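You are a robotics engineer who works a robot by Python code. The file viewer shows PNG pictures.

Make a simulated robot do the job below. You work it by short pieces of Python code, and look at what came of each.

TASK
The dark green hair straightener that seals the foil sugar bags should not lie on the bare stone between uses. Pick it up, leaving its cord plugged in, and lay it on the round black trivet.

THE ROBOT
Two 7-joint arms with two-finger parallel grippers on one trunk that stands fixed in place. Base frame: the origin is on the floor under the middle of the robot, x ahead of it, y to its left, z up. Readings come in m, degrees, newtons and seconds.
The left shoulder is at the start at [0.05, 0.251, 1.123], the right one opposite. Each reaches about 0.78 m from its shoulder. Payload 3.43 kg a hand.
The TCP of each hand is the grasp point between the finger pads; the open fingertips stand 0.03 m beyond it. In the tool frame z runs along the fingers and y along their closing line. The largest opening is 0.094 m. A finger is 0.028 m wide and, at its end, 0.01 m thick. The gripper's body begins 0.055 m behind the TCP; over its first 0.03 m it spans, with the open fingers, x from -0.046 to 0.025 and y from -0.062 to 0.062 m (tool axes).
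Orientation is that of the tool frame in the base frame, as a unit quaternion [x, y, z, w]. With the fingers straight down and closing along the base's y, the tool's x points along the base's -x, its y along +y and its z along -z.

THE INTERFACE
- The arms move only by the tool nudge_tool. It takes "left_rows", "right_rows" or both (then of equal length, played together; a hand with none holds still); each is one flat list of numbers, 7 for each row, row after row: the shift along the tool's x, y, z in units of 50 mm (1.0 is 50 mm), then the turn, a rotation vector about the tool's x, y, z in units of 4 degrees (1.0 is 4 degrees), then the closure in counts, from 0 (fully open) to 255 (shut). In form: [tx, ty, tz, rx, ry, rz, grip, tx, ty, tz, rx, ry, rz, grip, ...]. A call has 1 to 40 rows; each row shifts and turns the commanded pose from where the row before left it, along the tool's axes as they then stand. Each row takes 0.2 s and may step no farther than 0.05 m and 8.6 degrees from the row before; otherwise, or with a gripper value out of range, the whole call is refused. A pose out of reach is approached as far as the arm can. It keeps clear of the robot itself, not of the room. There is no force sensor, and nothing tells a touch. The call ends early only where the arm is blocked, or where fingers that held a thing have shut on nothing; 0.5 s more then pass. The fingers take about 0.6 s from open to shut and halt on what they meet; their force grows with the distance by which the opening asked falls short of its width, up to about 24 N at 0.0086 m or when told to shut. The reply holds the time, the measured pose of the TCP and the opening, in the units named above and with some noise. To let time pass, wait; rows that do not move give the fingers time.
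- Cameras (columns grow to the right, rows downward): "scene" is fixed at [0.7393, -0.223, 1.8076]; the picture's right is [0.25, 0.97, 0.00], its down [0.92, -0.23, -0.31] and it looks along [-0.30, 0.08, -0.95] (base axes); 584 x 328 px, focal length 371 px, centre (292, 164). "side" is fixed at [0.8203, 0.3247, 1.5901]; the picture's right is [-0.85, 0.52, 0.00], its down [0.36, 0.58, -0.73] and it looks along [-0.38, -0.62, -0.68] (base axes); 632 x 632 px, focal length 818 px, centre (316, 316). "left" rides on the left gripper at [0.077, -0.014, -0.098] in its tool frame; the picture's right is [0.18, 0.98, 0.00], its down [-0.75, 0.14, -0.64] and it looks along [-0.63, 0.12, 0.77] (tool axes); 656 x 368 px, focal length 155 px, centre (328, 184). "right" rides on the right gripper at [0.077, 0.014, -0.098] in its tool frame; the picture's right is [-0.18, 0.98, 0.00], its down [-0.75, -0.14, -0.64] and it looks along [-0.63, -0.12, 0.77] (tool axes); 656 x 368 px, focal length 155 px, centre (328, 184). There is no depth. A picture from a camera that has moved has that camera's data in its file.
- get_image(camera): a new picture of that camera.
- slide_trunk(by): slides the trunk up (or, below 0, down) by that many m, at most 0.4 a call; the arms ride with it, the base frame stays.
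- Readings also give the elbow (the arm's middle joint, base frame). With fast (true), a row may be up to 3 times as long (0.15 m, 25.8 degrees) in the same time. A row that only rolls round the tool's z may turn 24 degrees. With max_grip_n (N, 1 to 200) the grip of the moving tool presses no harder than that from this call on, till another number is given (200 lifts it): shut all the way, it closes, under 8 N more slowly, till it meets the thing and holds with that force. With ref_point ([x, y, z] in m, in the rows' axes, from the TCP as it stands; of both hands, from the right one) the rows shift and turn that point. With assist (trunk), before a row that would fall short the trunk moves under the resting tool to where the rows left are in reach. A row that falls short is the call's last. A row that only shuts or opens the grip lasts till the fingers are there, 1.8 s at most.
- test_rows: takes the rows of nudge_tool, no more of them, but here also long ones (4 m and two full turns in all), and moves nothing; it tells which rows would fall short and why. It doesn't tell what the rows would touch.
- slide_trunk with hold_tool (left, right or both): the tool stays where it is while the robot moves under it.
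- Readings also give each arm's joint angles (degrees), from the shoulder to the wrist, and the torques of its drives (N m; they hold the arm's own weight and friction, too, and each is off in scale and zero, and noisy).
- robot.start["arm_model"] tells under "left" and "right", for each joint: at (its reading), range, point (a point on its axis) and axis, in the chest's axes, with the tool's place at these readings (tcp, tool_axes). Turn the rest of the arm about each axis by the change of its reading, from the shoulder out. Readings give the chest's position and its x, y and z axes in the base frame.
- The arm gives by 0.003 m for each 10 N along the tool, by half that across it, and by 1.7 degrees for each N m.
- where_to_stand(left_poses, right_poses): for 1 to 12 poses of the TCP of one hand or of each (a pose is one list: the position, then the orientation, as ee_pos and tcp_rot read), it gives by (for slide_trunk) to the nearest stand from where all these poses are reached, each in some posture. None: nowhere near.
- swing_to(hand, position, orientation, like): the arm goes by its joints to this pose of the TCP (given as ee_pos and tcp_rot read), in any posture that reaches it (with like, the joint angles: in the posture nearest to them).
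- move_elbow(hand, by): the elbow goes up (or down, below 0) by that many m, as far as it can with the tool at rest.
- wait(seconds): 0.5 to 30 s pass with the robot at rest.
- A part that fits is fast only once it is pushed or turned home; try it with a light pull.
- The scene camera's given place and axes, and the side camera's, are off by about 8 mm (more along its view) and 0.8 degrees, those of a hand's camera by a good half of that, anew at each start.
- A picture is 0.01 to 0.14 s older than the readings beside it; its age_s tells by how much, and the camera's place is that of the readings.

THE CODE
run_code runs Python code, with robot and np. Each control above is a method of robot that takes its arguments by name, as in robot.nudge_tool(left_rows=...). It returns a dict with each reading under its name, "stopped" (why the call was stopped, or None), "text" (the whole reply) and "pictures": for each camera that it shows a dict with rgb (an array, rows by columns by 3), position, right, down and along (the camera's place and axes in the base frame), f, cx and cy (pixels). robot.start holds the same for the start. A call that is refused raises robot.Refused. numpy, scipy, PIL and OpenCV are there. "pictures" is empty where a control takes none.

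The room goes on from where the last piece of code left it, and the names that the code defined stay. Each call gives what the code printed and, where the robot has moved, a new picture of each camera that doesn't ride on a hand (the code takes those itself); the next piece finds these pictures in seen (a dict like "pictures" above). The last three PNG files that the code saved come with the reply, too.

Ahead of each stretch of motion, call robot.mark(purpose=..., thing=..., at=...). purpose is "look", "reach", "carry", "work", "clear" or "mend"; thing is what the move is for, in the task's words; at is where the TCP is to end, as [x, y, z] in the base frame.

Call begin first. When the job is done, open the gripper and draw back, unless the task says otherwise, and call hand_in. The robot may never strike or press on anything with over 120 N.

Request:
begin()

```text
The code runs in /workdir/runs/start0.
clock: 0.0
left_ee_pos: [0.4015, 0.0407, 1.1128]
left_tcp_rot: [-0.001, 1.0, 0.001, 0.0]
left_gripper_width: 0.0941
left_joint angles: [112.9, 14.9, -84.5, 88.1, -67.8, 101.5, -103.3]
left_joint torques: [12.38, 0.81, 4.6, -3.08, 0.0, 0.08, -0.02]
left_elbow: [0.3174, 0.3055, 1.2417]
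right_ee_pos: [0.2813, -0.1941, 1.2193]
right_tcp_rot: [0.0, 1.0, 0.0, -0.001]
right_gripper_width: 0.094
right_joint angles: [130.3, 43.6, -76.5, 109.1, -44.8, 115.2, -100.2]
right_joint torques: [7.24, -2.1, 4.07, -3.93, 0.04, 0.04, 0.04]
right_elbow: [0.2198, -0.4405, 1.2741]
trunk travel left (down, up): [-0.339, 0.093]
chest position: [-0.0004, 0.0009, 1.1232]
chest axes: [[1.0, -0.0002, 0.0], [0.0002, 1.0, 0.0], [0.0, 0.0, 1.0]]
at 0 s; pictures: scene, side
```

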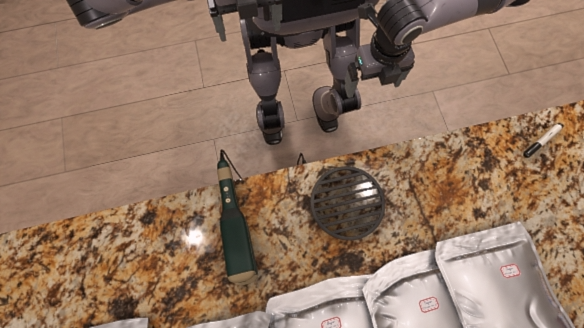

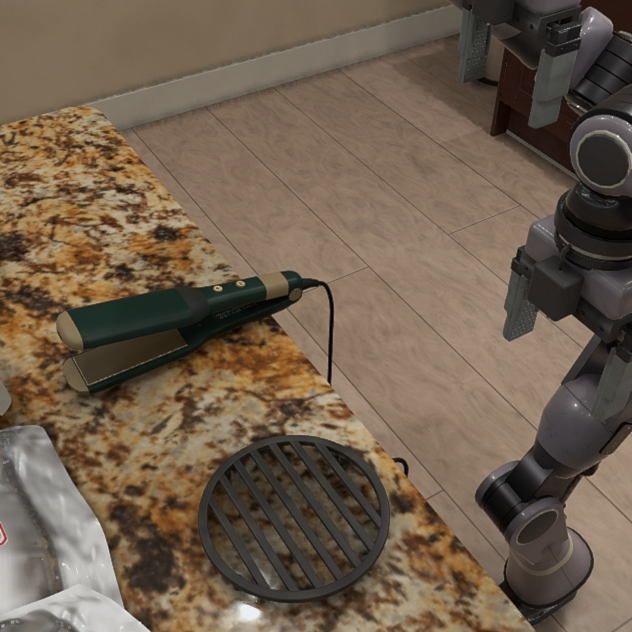

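```python
from PIL import Image
import json
S=robot.start
print(S.keys())
for k,v in S['pictures'].items():
    print(k,{a:b for a,b in v.items() if a!='rgb'})
print(S['arm_model'])
P={}
for c in ['scene','side','left','right']:
    r=robot.get_image(camera=c)
    P[c]=r['pictures'][c]
    print(c,{a:b for a,b in P[c].items() if a!='rgb'})
def save(p,name,box=None,s=3):
    im=Image.fromarray(p['rgb'])
    if box: im=im.crop(box)
    im=im.resize((int(im.width*s),int(im.height*s)),Image.LANCZOS); im.save(name)
save(P['scene'],'scene.png',(180,120,420,310),5)
save(P['left'],'left.png',None,2)
save(P['right'],'right.png',None,2)
```

```text
dict_keys(['stopped', 'text', 'clock', 'left_ee_pos', 'left_tcp_rot', 'left_gripper_width', 'left_joint angles', 'left_joint torques', 'left_elbow', 'right_ee_pos', 'right_tcp_rot', 'right_gripper_width', 'right_joint angles', 'right_joint torques', 'right_elbow', 'trunk travel left (down, up)', 'chest position', 'chest axes', 'pictures', 'arm_model'])
scene {'position': array([ 0.7393, -0.223 ,  1.8076]), 'right': array([0.2465, 0.9691, 0.    ]), 'down': array([ 0.9227, -0.2347, -0.3058]), 'along': array([-0.2964,  0.0754, -0.9521]), 'f': 370.8, 'cx': 292.0, 'cy': 164.0, 'age_s': 0.066}
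right {'position': array([ 0.2028, -0.1797,  1.3172]), 'right': array([0.1843, 0.9829, 0.0016]), 'down': array([ 0.7529, -0.1421,  0.6426]), 'along': array([ 0.6318, -0.1171, -0.7662]), 'f': 155.0, 'cx': 328.0, 'cy': 184.0, 'age_s': 0.053}
left {'position': array([0.3249, 0.0243, 1.2123]), 'right': array([-1.858e-01,  9.826e-01,  4.000e-04]), 'down': array([0.7539, 0.1424, 0.6414]), 'along': array([ 0.6301,  0.1195, -0.7672]), 'f': 155.0, 'cx': 328.0, 'cy': 184.0, 'age_s': 0.03}
side {'position': array([0.8203, 0.3247, 1.5901]), 'right': array([-0.8532,  0.5216,  0.    ]), 'down': array([ 0.3554,  0.5814, -0.7319]), 'along': array([-0.3818, -0.6244, -0.6814]), 'f': 817.9, 'cx': 316.0, 'cy': 316.0, 'age_s': 0.052}
{'left': {'at': [112.91, 14.85, -84.51, 88.14, -67.83, 101.48, -103.29], 'range': [[-66.0, 170.0], [-23.0, 147.0], [-147.0, 147.0], [2.0, 144.0], [-164.0, 164.0], [-115.0, 115.0], [-172.0, 172.0]], 'point': [[0.05, 0.1867, 0.0], [0.05, 0.2511, 0.0], [0.1295, 0.274, 0.0336], [0.3189, 0.3082, 0.1157], [0.3575, 0.2261, 0.1415], [0.4018, 0.0394, 0.1806], [0.4019, 0.0393, 0.1256]], 'axis': [[0.0, -1.0, 0.0], [-0.3893, 0.0, 0.9211], [-0.8904, -0.2563, -0.3763], [0.4101, -0.0925, -0.9074], [-0.2266, 0.9533, -0.1995], [0.9729, 0.2313, 0.0002], [-0.0003, 0.0005, 1.0]], 'slides': [False, False, False, False, False, False, False], 'tcp': [0.4019, 0.0393, -0.0094], 'tool_axes': [[-1.0, -0.0015, -0.0003], [-0.0015, 1.0, -0.0005], [0.0003, -0.0005, -1.0]]}, 'right': {'at': [130.27, 43.63, -76.45, 109.07, -44.79, 115.16, -100.18], 'range': [[-66.0, 170.0], [-23.0, 147.0], [-147.0, 147.0], [2.0, 144.0], [-164.0, 164.0], [-115.0, 115.0], [-172.0, 172.0]], 'point': [[0.05, -0.1867, 0.0], [0.05, -0.2511, 0.0], [0.0993, -0.3127, 0.0418], [0.2216, -0.4424, 0.1515], [0.2491, -0.3688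, 0.2036], [0.2805, -0.1944, 0.287], [0.2805, -0.1944, 0.232]], 'axis': [[0.0, -1.0, 0.0], [0.6463, 0.0, -0.7631], [0.5523, -0.69, 0.4678], [-0.7517, -0.1695, 0.6374], [0.1603, 0.8905, 0.4259], [-0.9842, 0.1772, -0.0001], [0.0003, 0.0008, -1.0]], 'slides': [False, False, False, False, False, False, False], 'tcp': [0.2806, -0.1943, 0.097], 'tool_axes': [[-1.0, 0.0005, -0.0003], [0.0005, 1.0, 0.0008], [0.0003, 0.0008, -1.0]]}}
scene {'position': array([ 0.7393, -0.223 ,  1.8076]), 'right': array([0.2465, 0.9691, 0.    ]), 'down': array([ 0.9227, -0.2347, -0.3058]), 'along': array([-0.2964,  0.0754, -0.9521]), 'f': 370.8, 'cx': 292.0, 'cy': 164.0, 'age_s': 0.066}
side {'position': array([0.8203, 0.3247, 1.5901]), 'right': array([-0.8532,  0.5216,  0.    ]), 'down': array([ 0.3554,  0.5814, -0.7319]), 'along': array([-0.3818, -0.6244, -0.6814]), 'f': 817.9, 'cx': 316.0, 'cy': 316.0, 'age_s': 0.052}
left {'position': array([0.3249, 0.0243, 1.2123]), 'right': array([-1.858e-01,  9.826e-01,  4.000e-04]), 'down': array([0.7539, 0.1424, 0.6414]), 'along': array([ 0.6301,  0.1195, -0.7672]), 'f': 155.0, 'cx': 328.0, 'cy': 184.0, 'age_s': 0.03}
right {'position': array([ 0.2028, -0.1797,  1.3172]), 'right': array([0.1843, 0.9829, 0.0016]), 'down': array([ 0.7529, -0.1421,  0.6426]), 'along': array([ 0.6318, -0.1171, -0.7662]), 'f': 155.0, 'cx': 328.0, 'cy': 184.0, 'age_s': 0.053}
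at 0 s; pictures: scene.png, left.png, right.png
```

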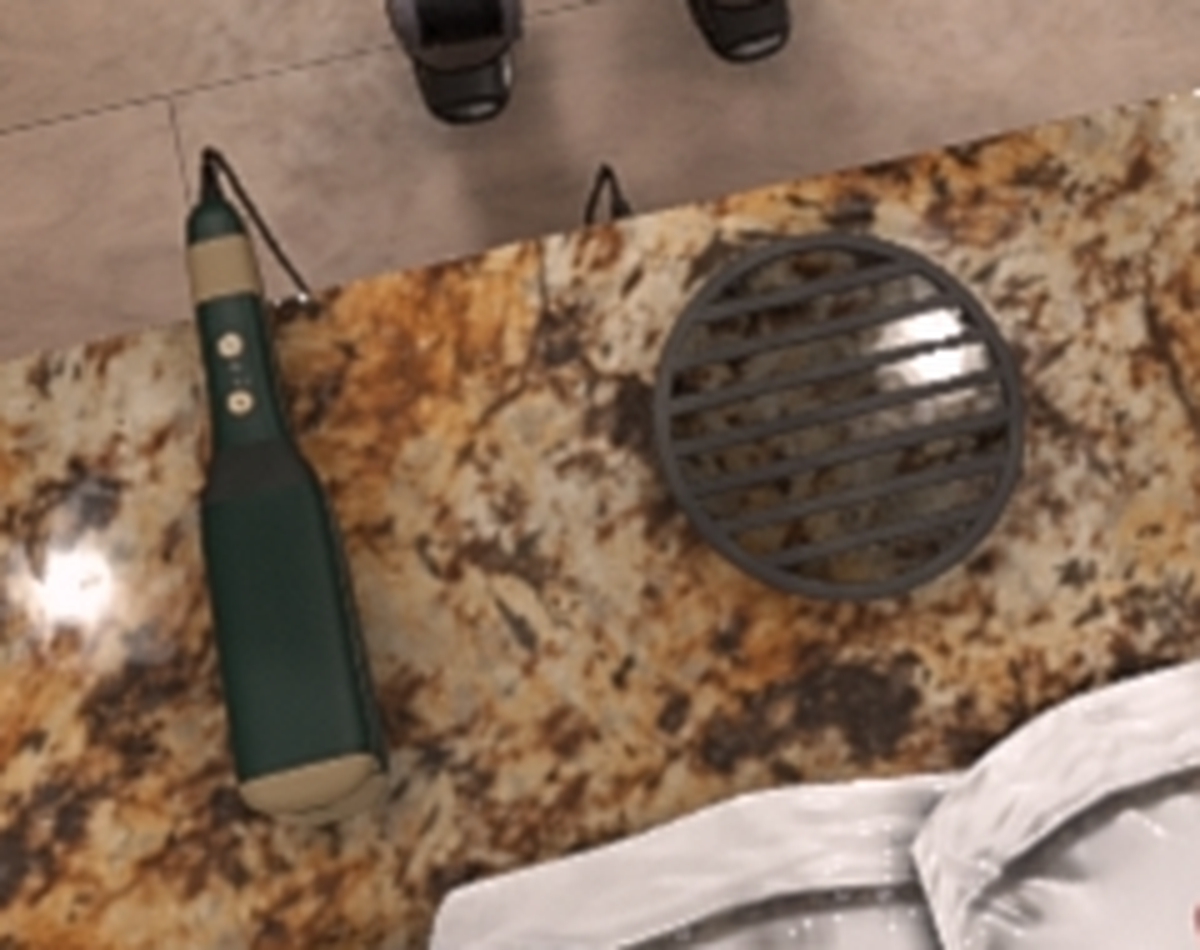

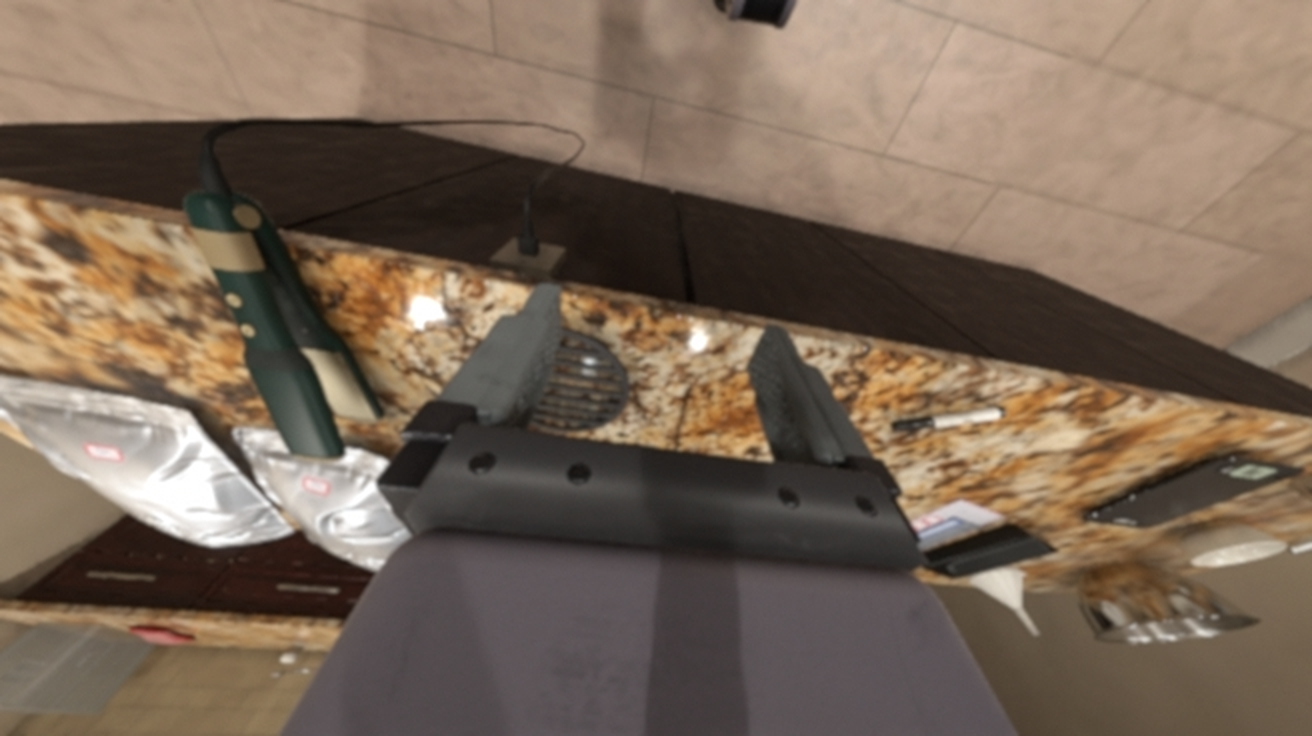

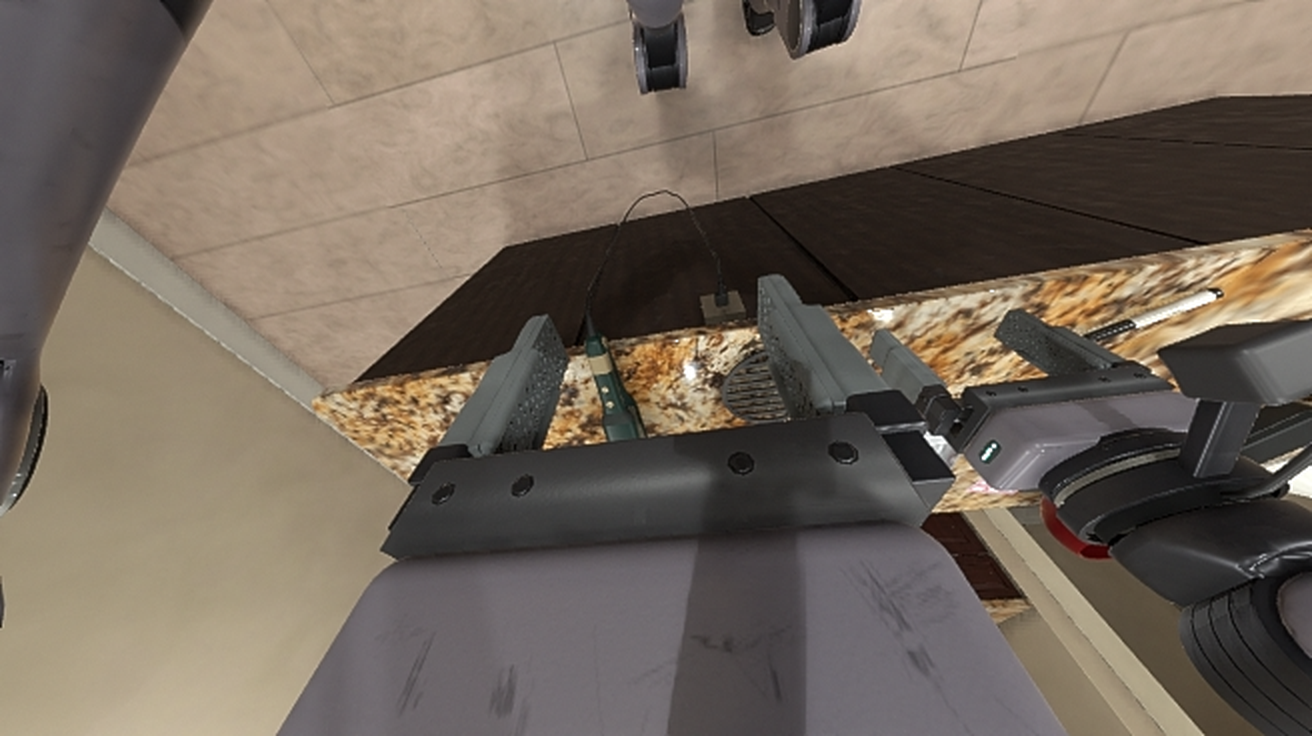

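```python
save(P['side'],'side1.png',(40,250,360,420),4.5)
save(P['side'],'side2.png',(180,410,430,630),5)
save(P['scene'],'scene1.png',(200,140,280,295),8)
```

```text
at 0 s; pictures: side1.png, side2.png, scene1.png
```

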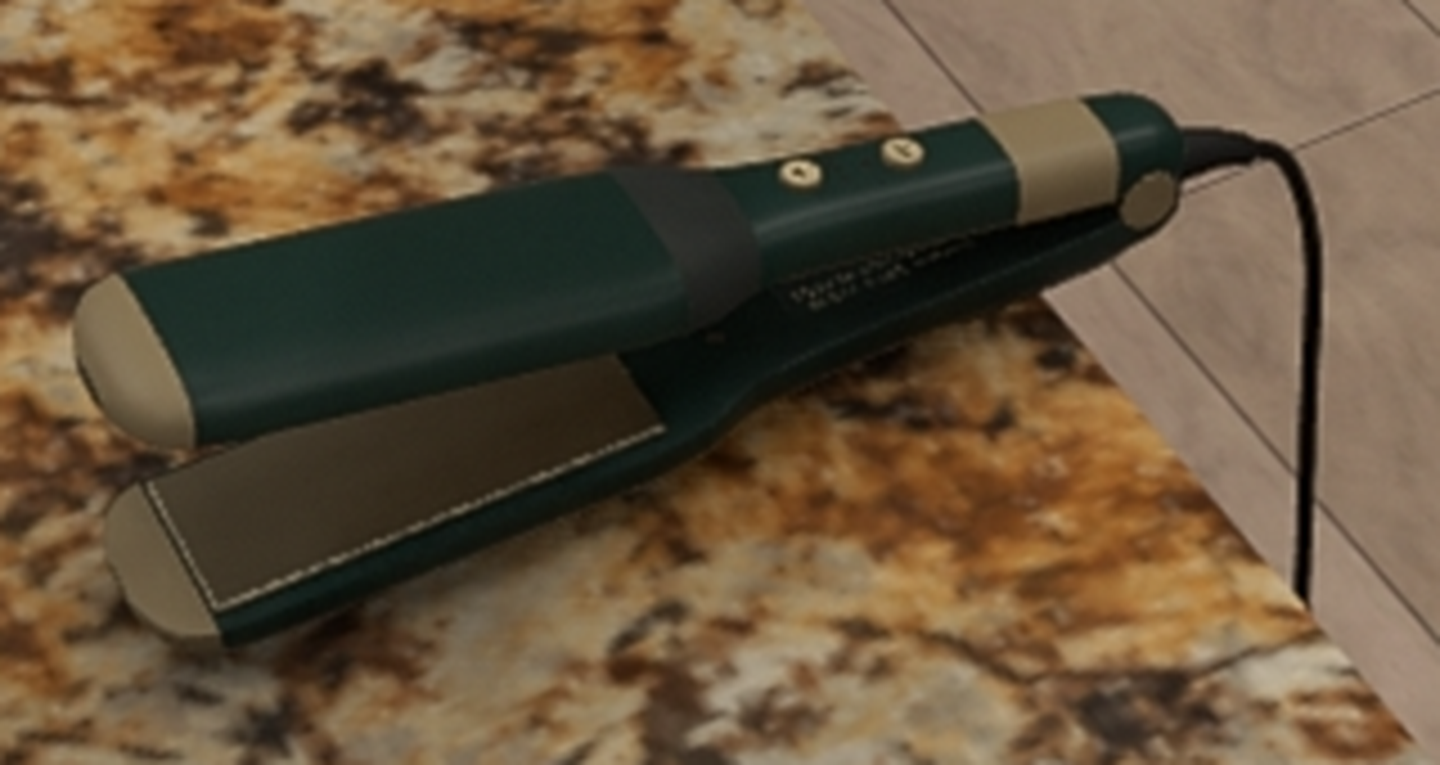

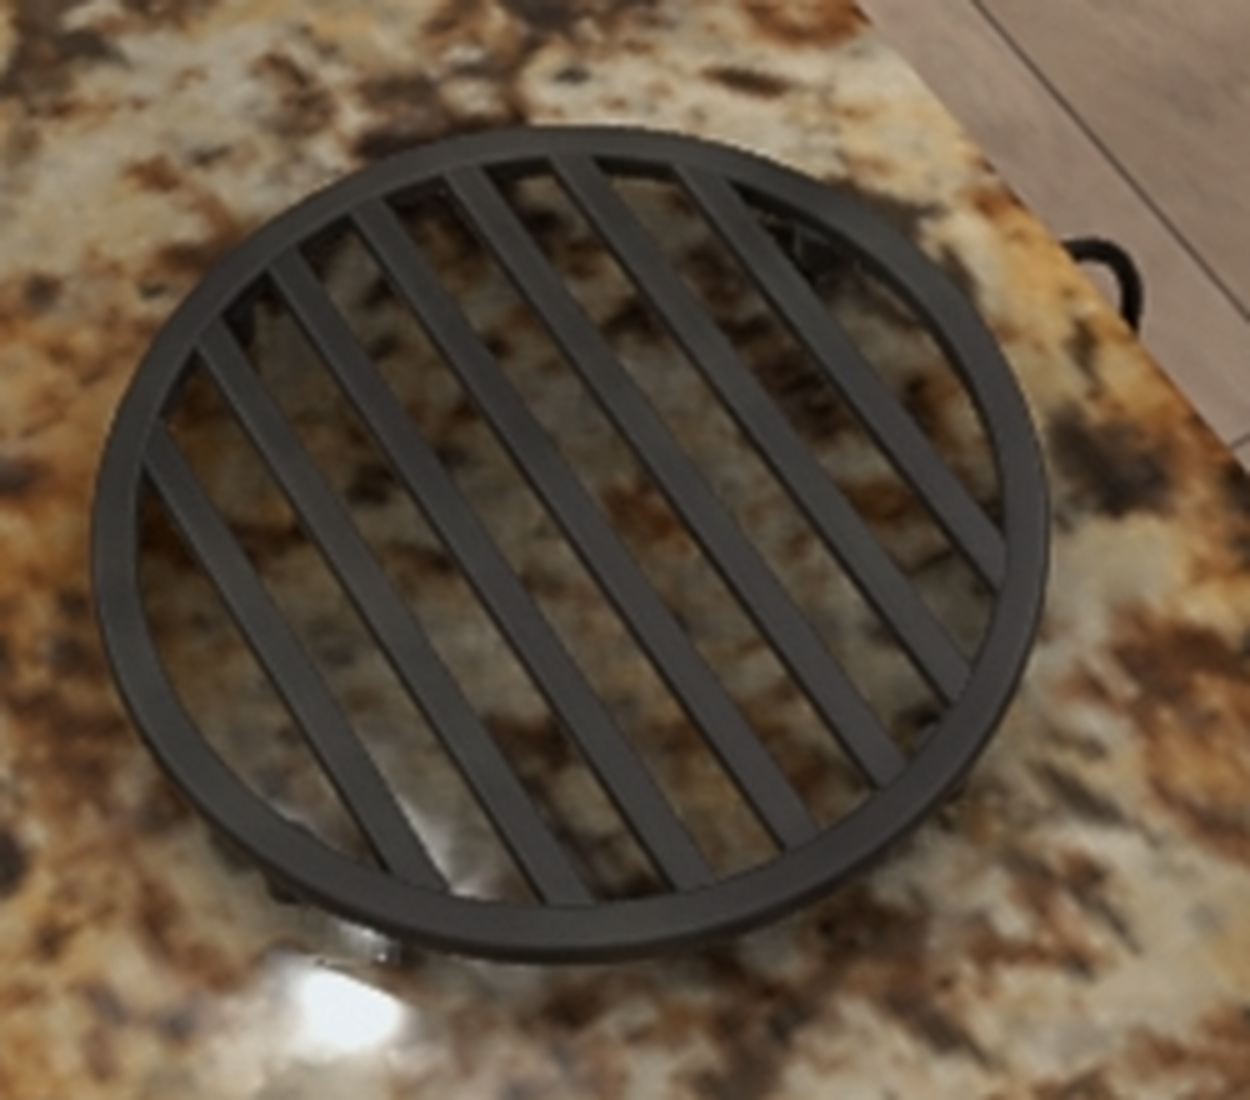

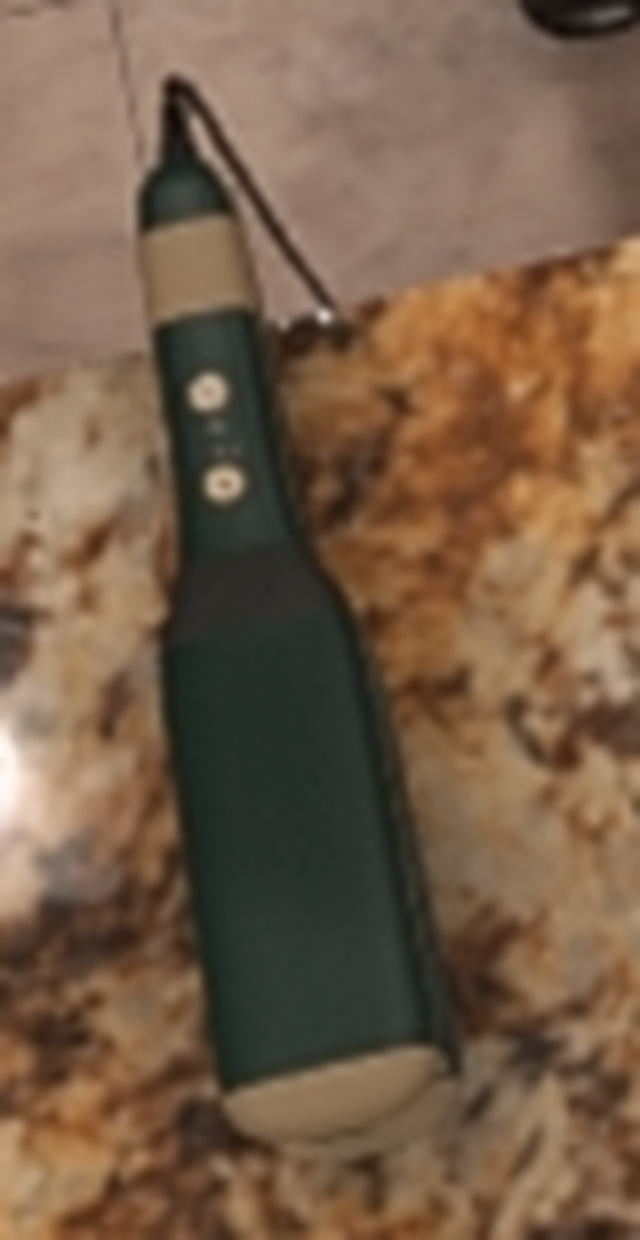

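```python
def ray(p,u,v):
    d=p['along']+p['right']*(u-p['cx'])/p['f']+p['down']*(v-p['cy'])/p['f']
    return np.array(p['position']),d/np.linalg.norm(d)
def proj(p,X):
    d=np.array(X)-p['position']; z=d@p['along']
    return np.stack([p['cx']+p['f']*(d@p['right'])/z,p['cy']+p['f']*(d@p['down'])/z],-1)
def tri(obs):
    A=np.zeros((3,3));b=np.zeros(3)
    for p,u,v in obs:
        o,d=ray(p,u,v);M=np.eye(3)-np.outer(d,d);A+=M;b+=M@o
    X=np.linalg.solve(A,b)
    return X,[np.round(proj(p,X)-[u,v],1) for p,u,v in obs]
def onz(p,u,v,z):
    o,d=ray(p,u,v);return o+d*(z-o[2])/d[2]
np.set_printoptions(precision=4,suppress=True)
sc,sd,L,R=P['scene'],P['side'],P['left'],P['right']
pts={'b1':[(sc,226,189),(sd,240.7,283.6),(L,117,150),(R,302.5,195.5)],
'b2':[(sc,228,200.5),(sd,218,288.2),(L,123.5,165.5),(R,304.5,202)],
'tipU':[(sc,200+340/8,140+1135/8),(sd,40+85/4.5,250+375/4.5)],
'relief':[(sc,200+174/8,140+90/8),(sd,40+1255/4.5,250+148/4.5)],
'triv':[(sc,348,203),(sd,180+572/5,410+520/5)]}
for k,o in pts.items():
    print(k,tri(o[:2]),tri(o))
save(L,'left1.png',(70,40,330,250),5)
save(R,'right1.png',(270,80,420,230),8)
```

```text
b1 (array([ 0.5151, -0.3202,  0.9857]), [array([0.1, 4.6]), array([ 8.6, -3.7])]) (array([ 0.5147, -0.3184,  0.9757]), [array([1.6, 5.3]), array([10.1,  3.7]), array([-10.7,  -0.3]), array([-0.4, -0.1])])
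b2 (array([ 0.5435, -0.3202,  0.9913]), [array([0.2, 4.6]), array([ 8.5, -3.5])]) (array([ 0.5425, -0.3194,  0.9799]), [array([1.3, 5.1]), array([10.4,  4.3]), array([-9.2, -0.7]), array([-0.3,  0.7])])
tipU (array([ 0.7218, -0.3221,  1.0084]), [array([0.5, 5.1]), array([ 9.8, -3. ])]) (array([ 0.7218, -0.3221,  1.0084]), [array([0.5, 5.1]), array([ 9.8, -3. ])])
relief (array([ 0.4096, -0.3173,  0.944 ]), [array([0.1, 5.4]), array([ 9.9, -4.9])]) (array([ 0.4096, -0.3173,  0.944 ]), [array([0.1, 5.4]), array([ 9.9, -4.9])])
triv (array([ 0.6048, -0.0512,  0.9401]), [array([0.2, 3.6]), array([ 8.4, -3.7])]) (array([ 0.6048, -0.0512,  0.9401]), [array([0.2, 3.6]), array([ 8.4, -3.7])])
at 0 s; pictures: left1.png, right1.png
```

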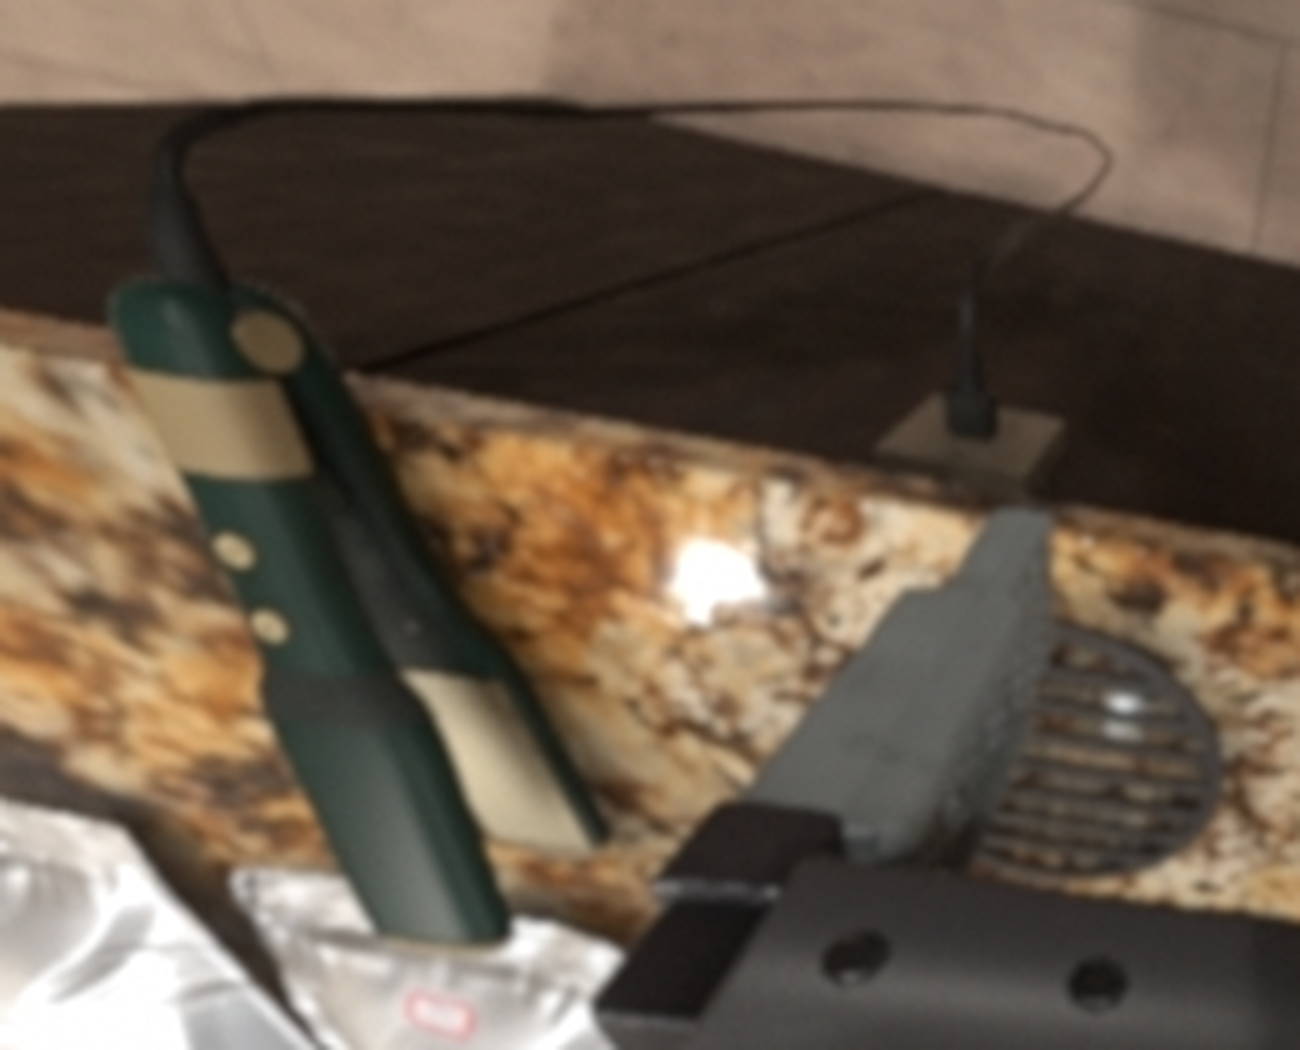

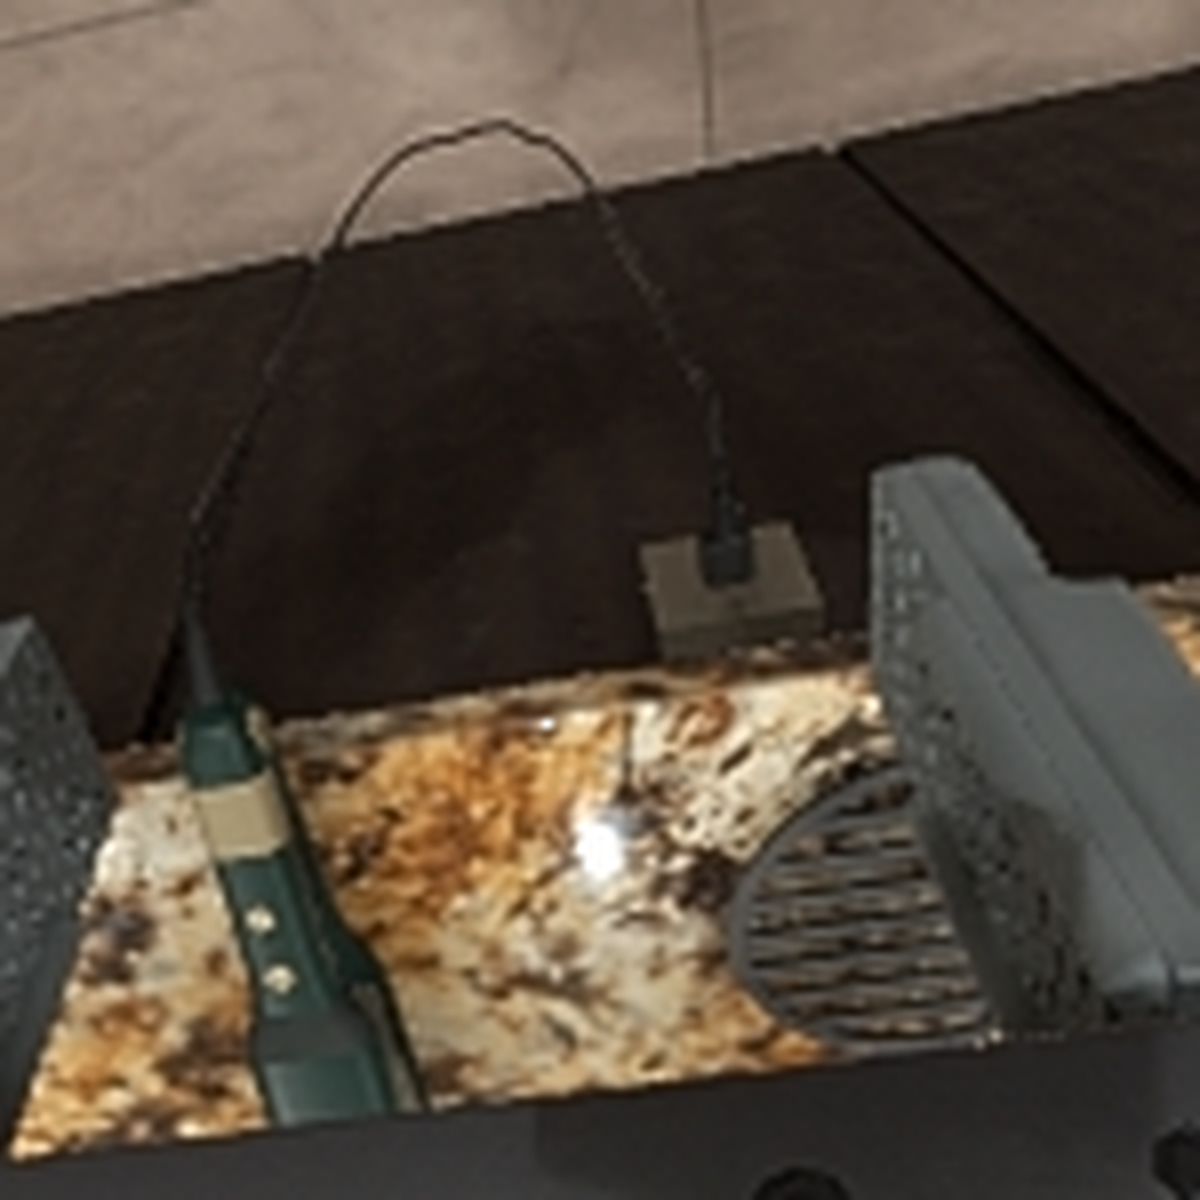

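```python
from scipy.spatial.transform import Rotation as Rot
from PIL import ImageDraw
def tool2base(r,h,p): return np.array(r[h+'_ee_pos'])+Rot.from_quat(r[h+'_tcp_rot']).apply(p)
def savem(p,name,box,s,X):
    im=Image.fromarray(p['rgb']).crop(box); im=im.resize((int(im.width*s),int(im.height*s)),Image.LANCZOS)
    d=ImageDraw.Draw(im)
    for x in X:
        u,v=proj(p,x);u=(u-box[0])*s;v=(v-box[1])*s
        d.ellipse((u-2,v-2,u+2,v+2),fill='red')
    im.save(name)
tips=[tool2base(S,h,[x,y,0.03]) for h in ['left','right'] for y in (-0.047,0.047,-0.057,0.057) for x in (-0.014,0.014)]
savem(sd,'a.png',(470,220,632,440),6,tips)
savem(sd,'b.png',(440,0,610,150),7,tips)
savem(sc,'c.png',(190,0,440,110),6,tips)
```

```text
at 0 s; pictures: a.png, b.png, c.png
```

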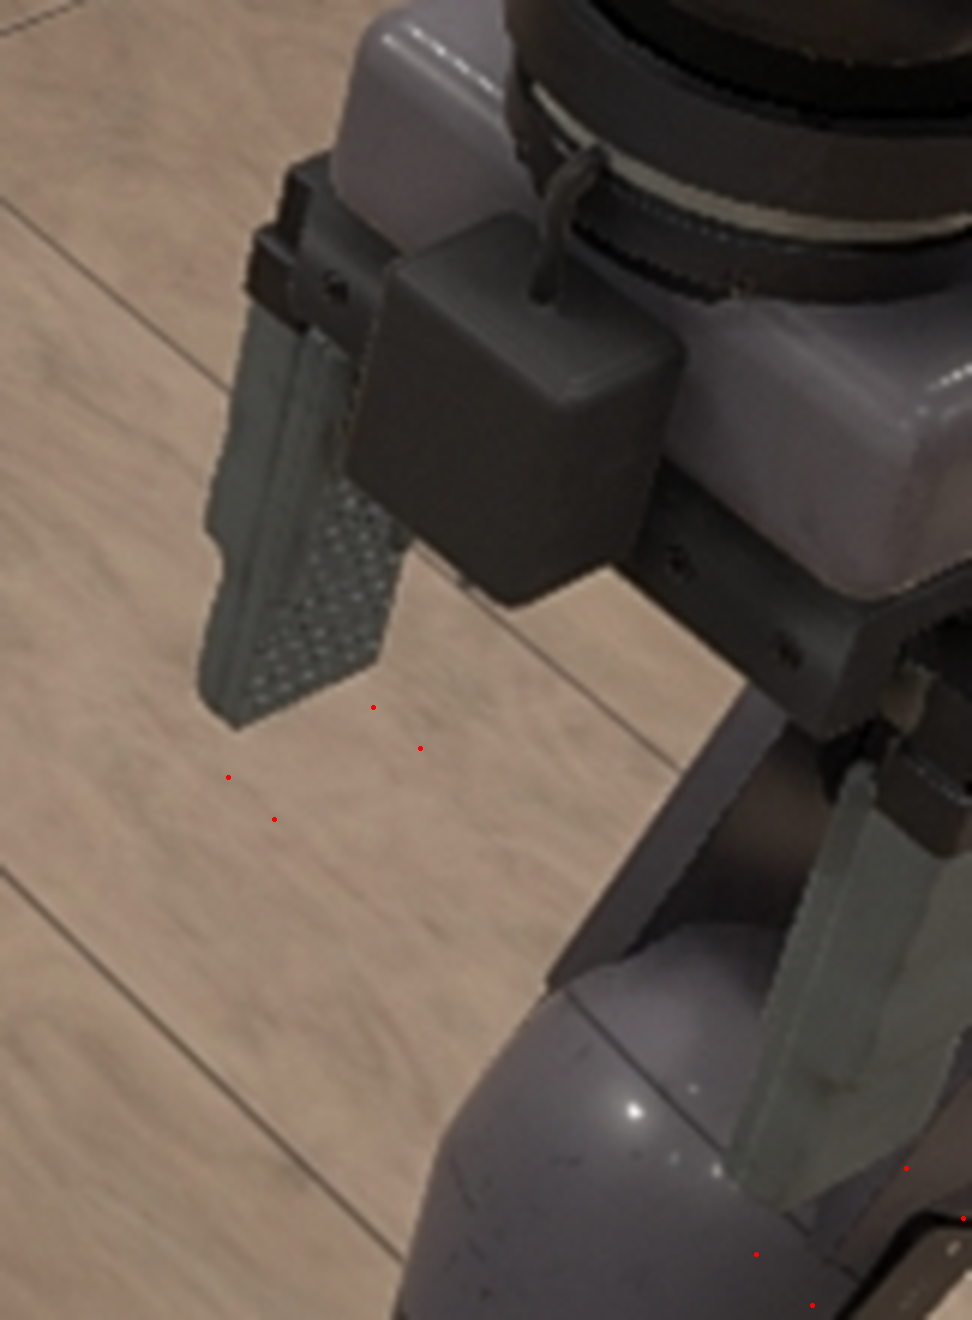

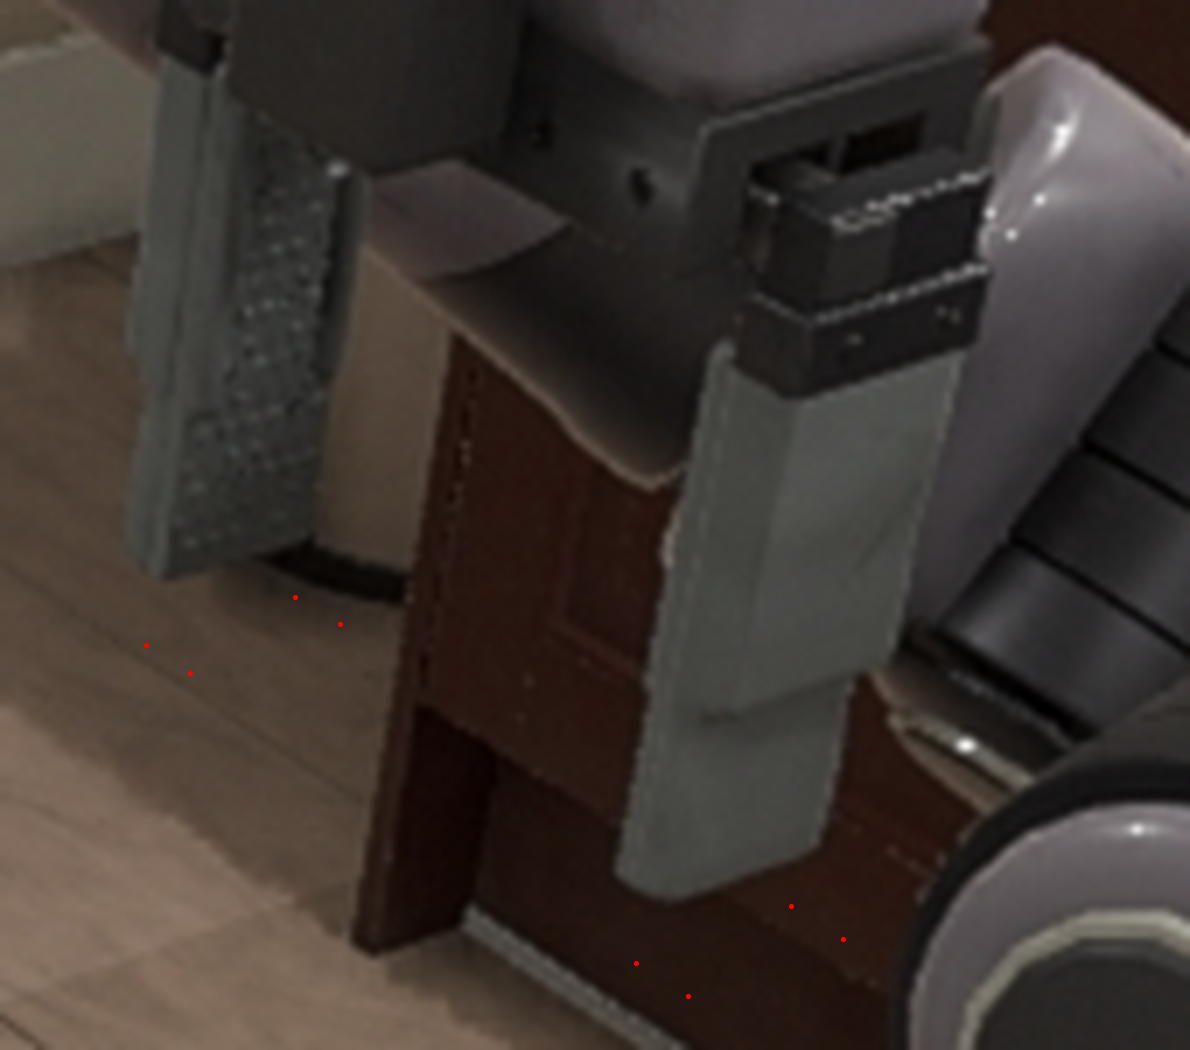

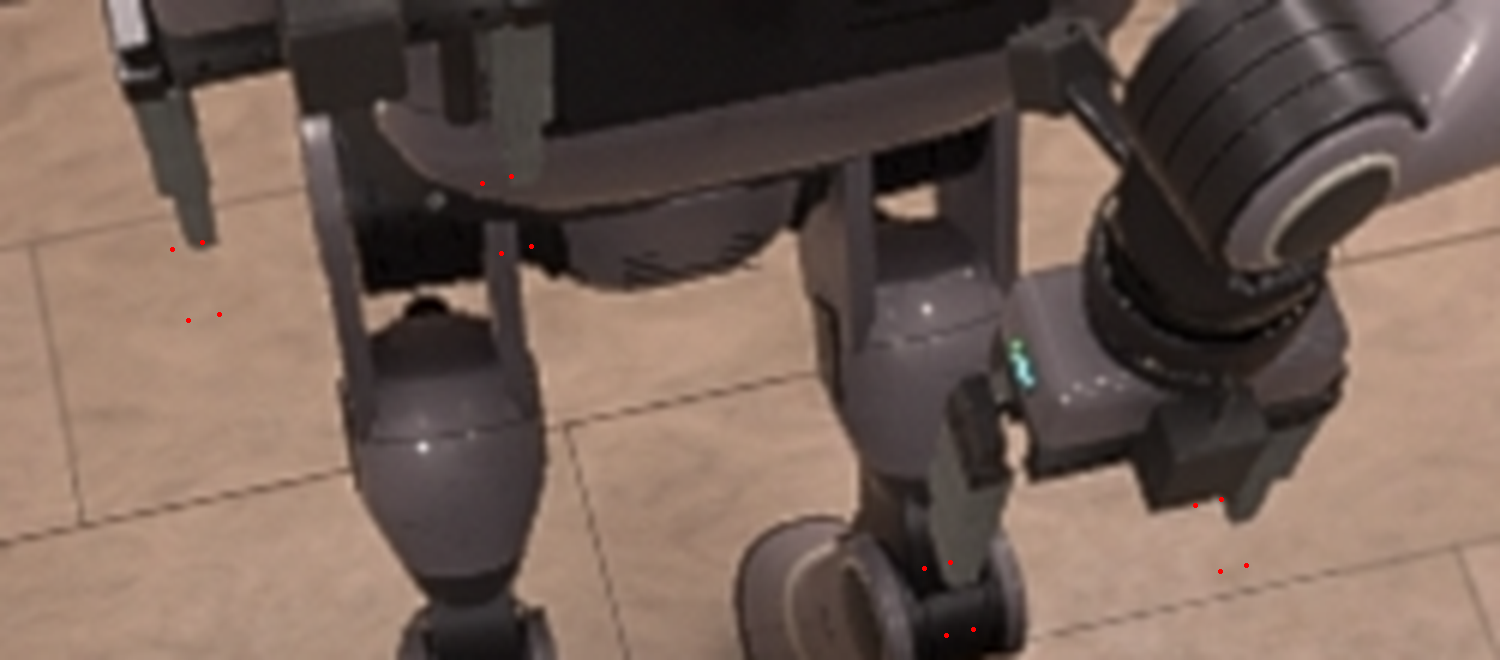

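```python
savem(L,'a.png',(200,120,460,250),5,tips[:8])
savem(R,'b.png',(210,120,560,250),4.5,tips)
import cv2
def ortho(p,z,x0=0.35,x1=0.95,y0=-0.8,y1=0.5,res=0.0015):
    xs=np.arange(x0,x1,res);ys=np.arange(y0,y1,res)
    X,Y=np.meshgrid(xs,ys,indexing='ij')
    uv=proj(p,np.stack([X,Y,np.full_like(X,z)],-1)).astype(np.float32)-0.5
    return cv2.remap(p['rgb'],uv[...,0],uv[...,1],cv2.INTER_CUBIC)
o=[ortho(p,0.9) for p in (sc,sd,L,R)]
Image.fromarray(np.vstack([np.hstack(o[:2]),np.hstack(o[2:])])).save('c.png')
```

```text
at 0 s; pictures: a.png, b.png, c.png
```

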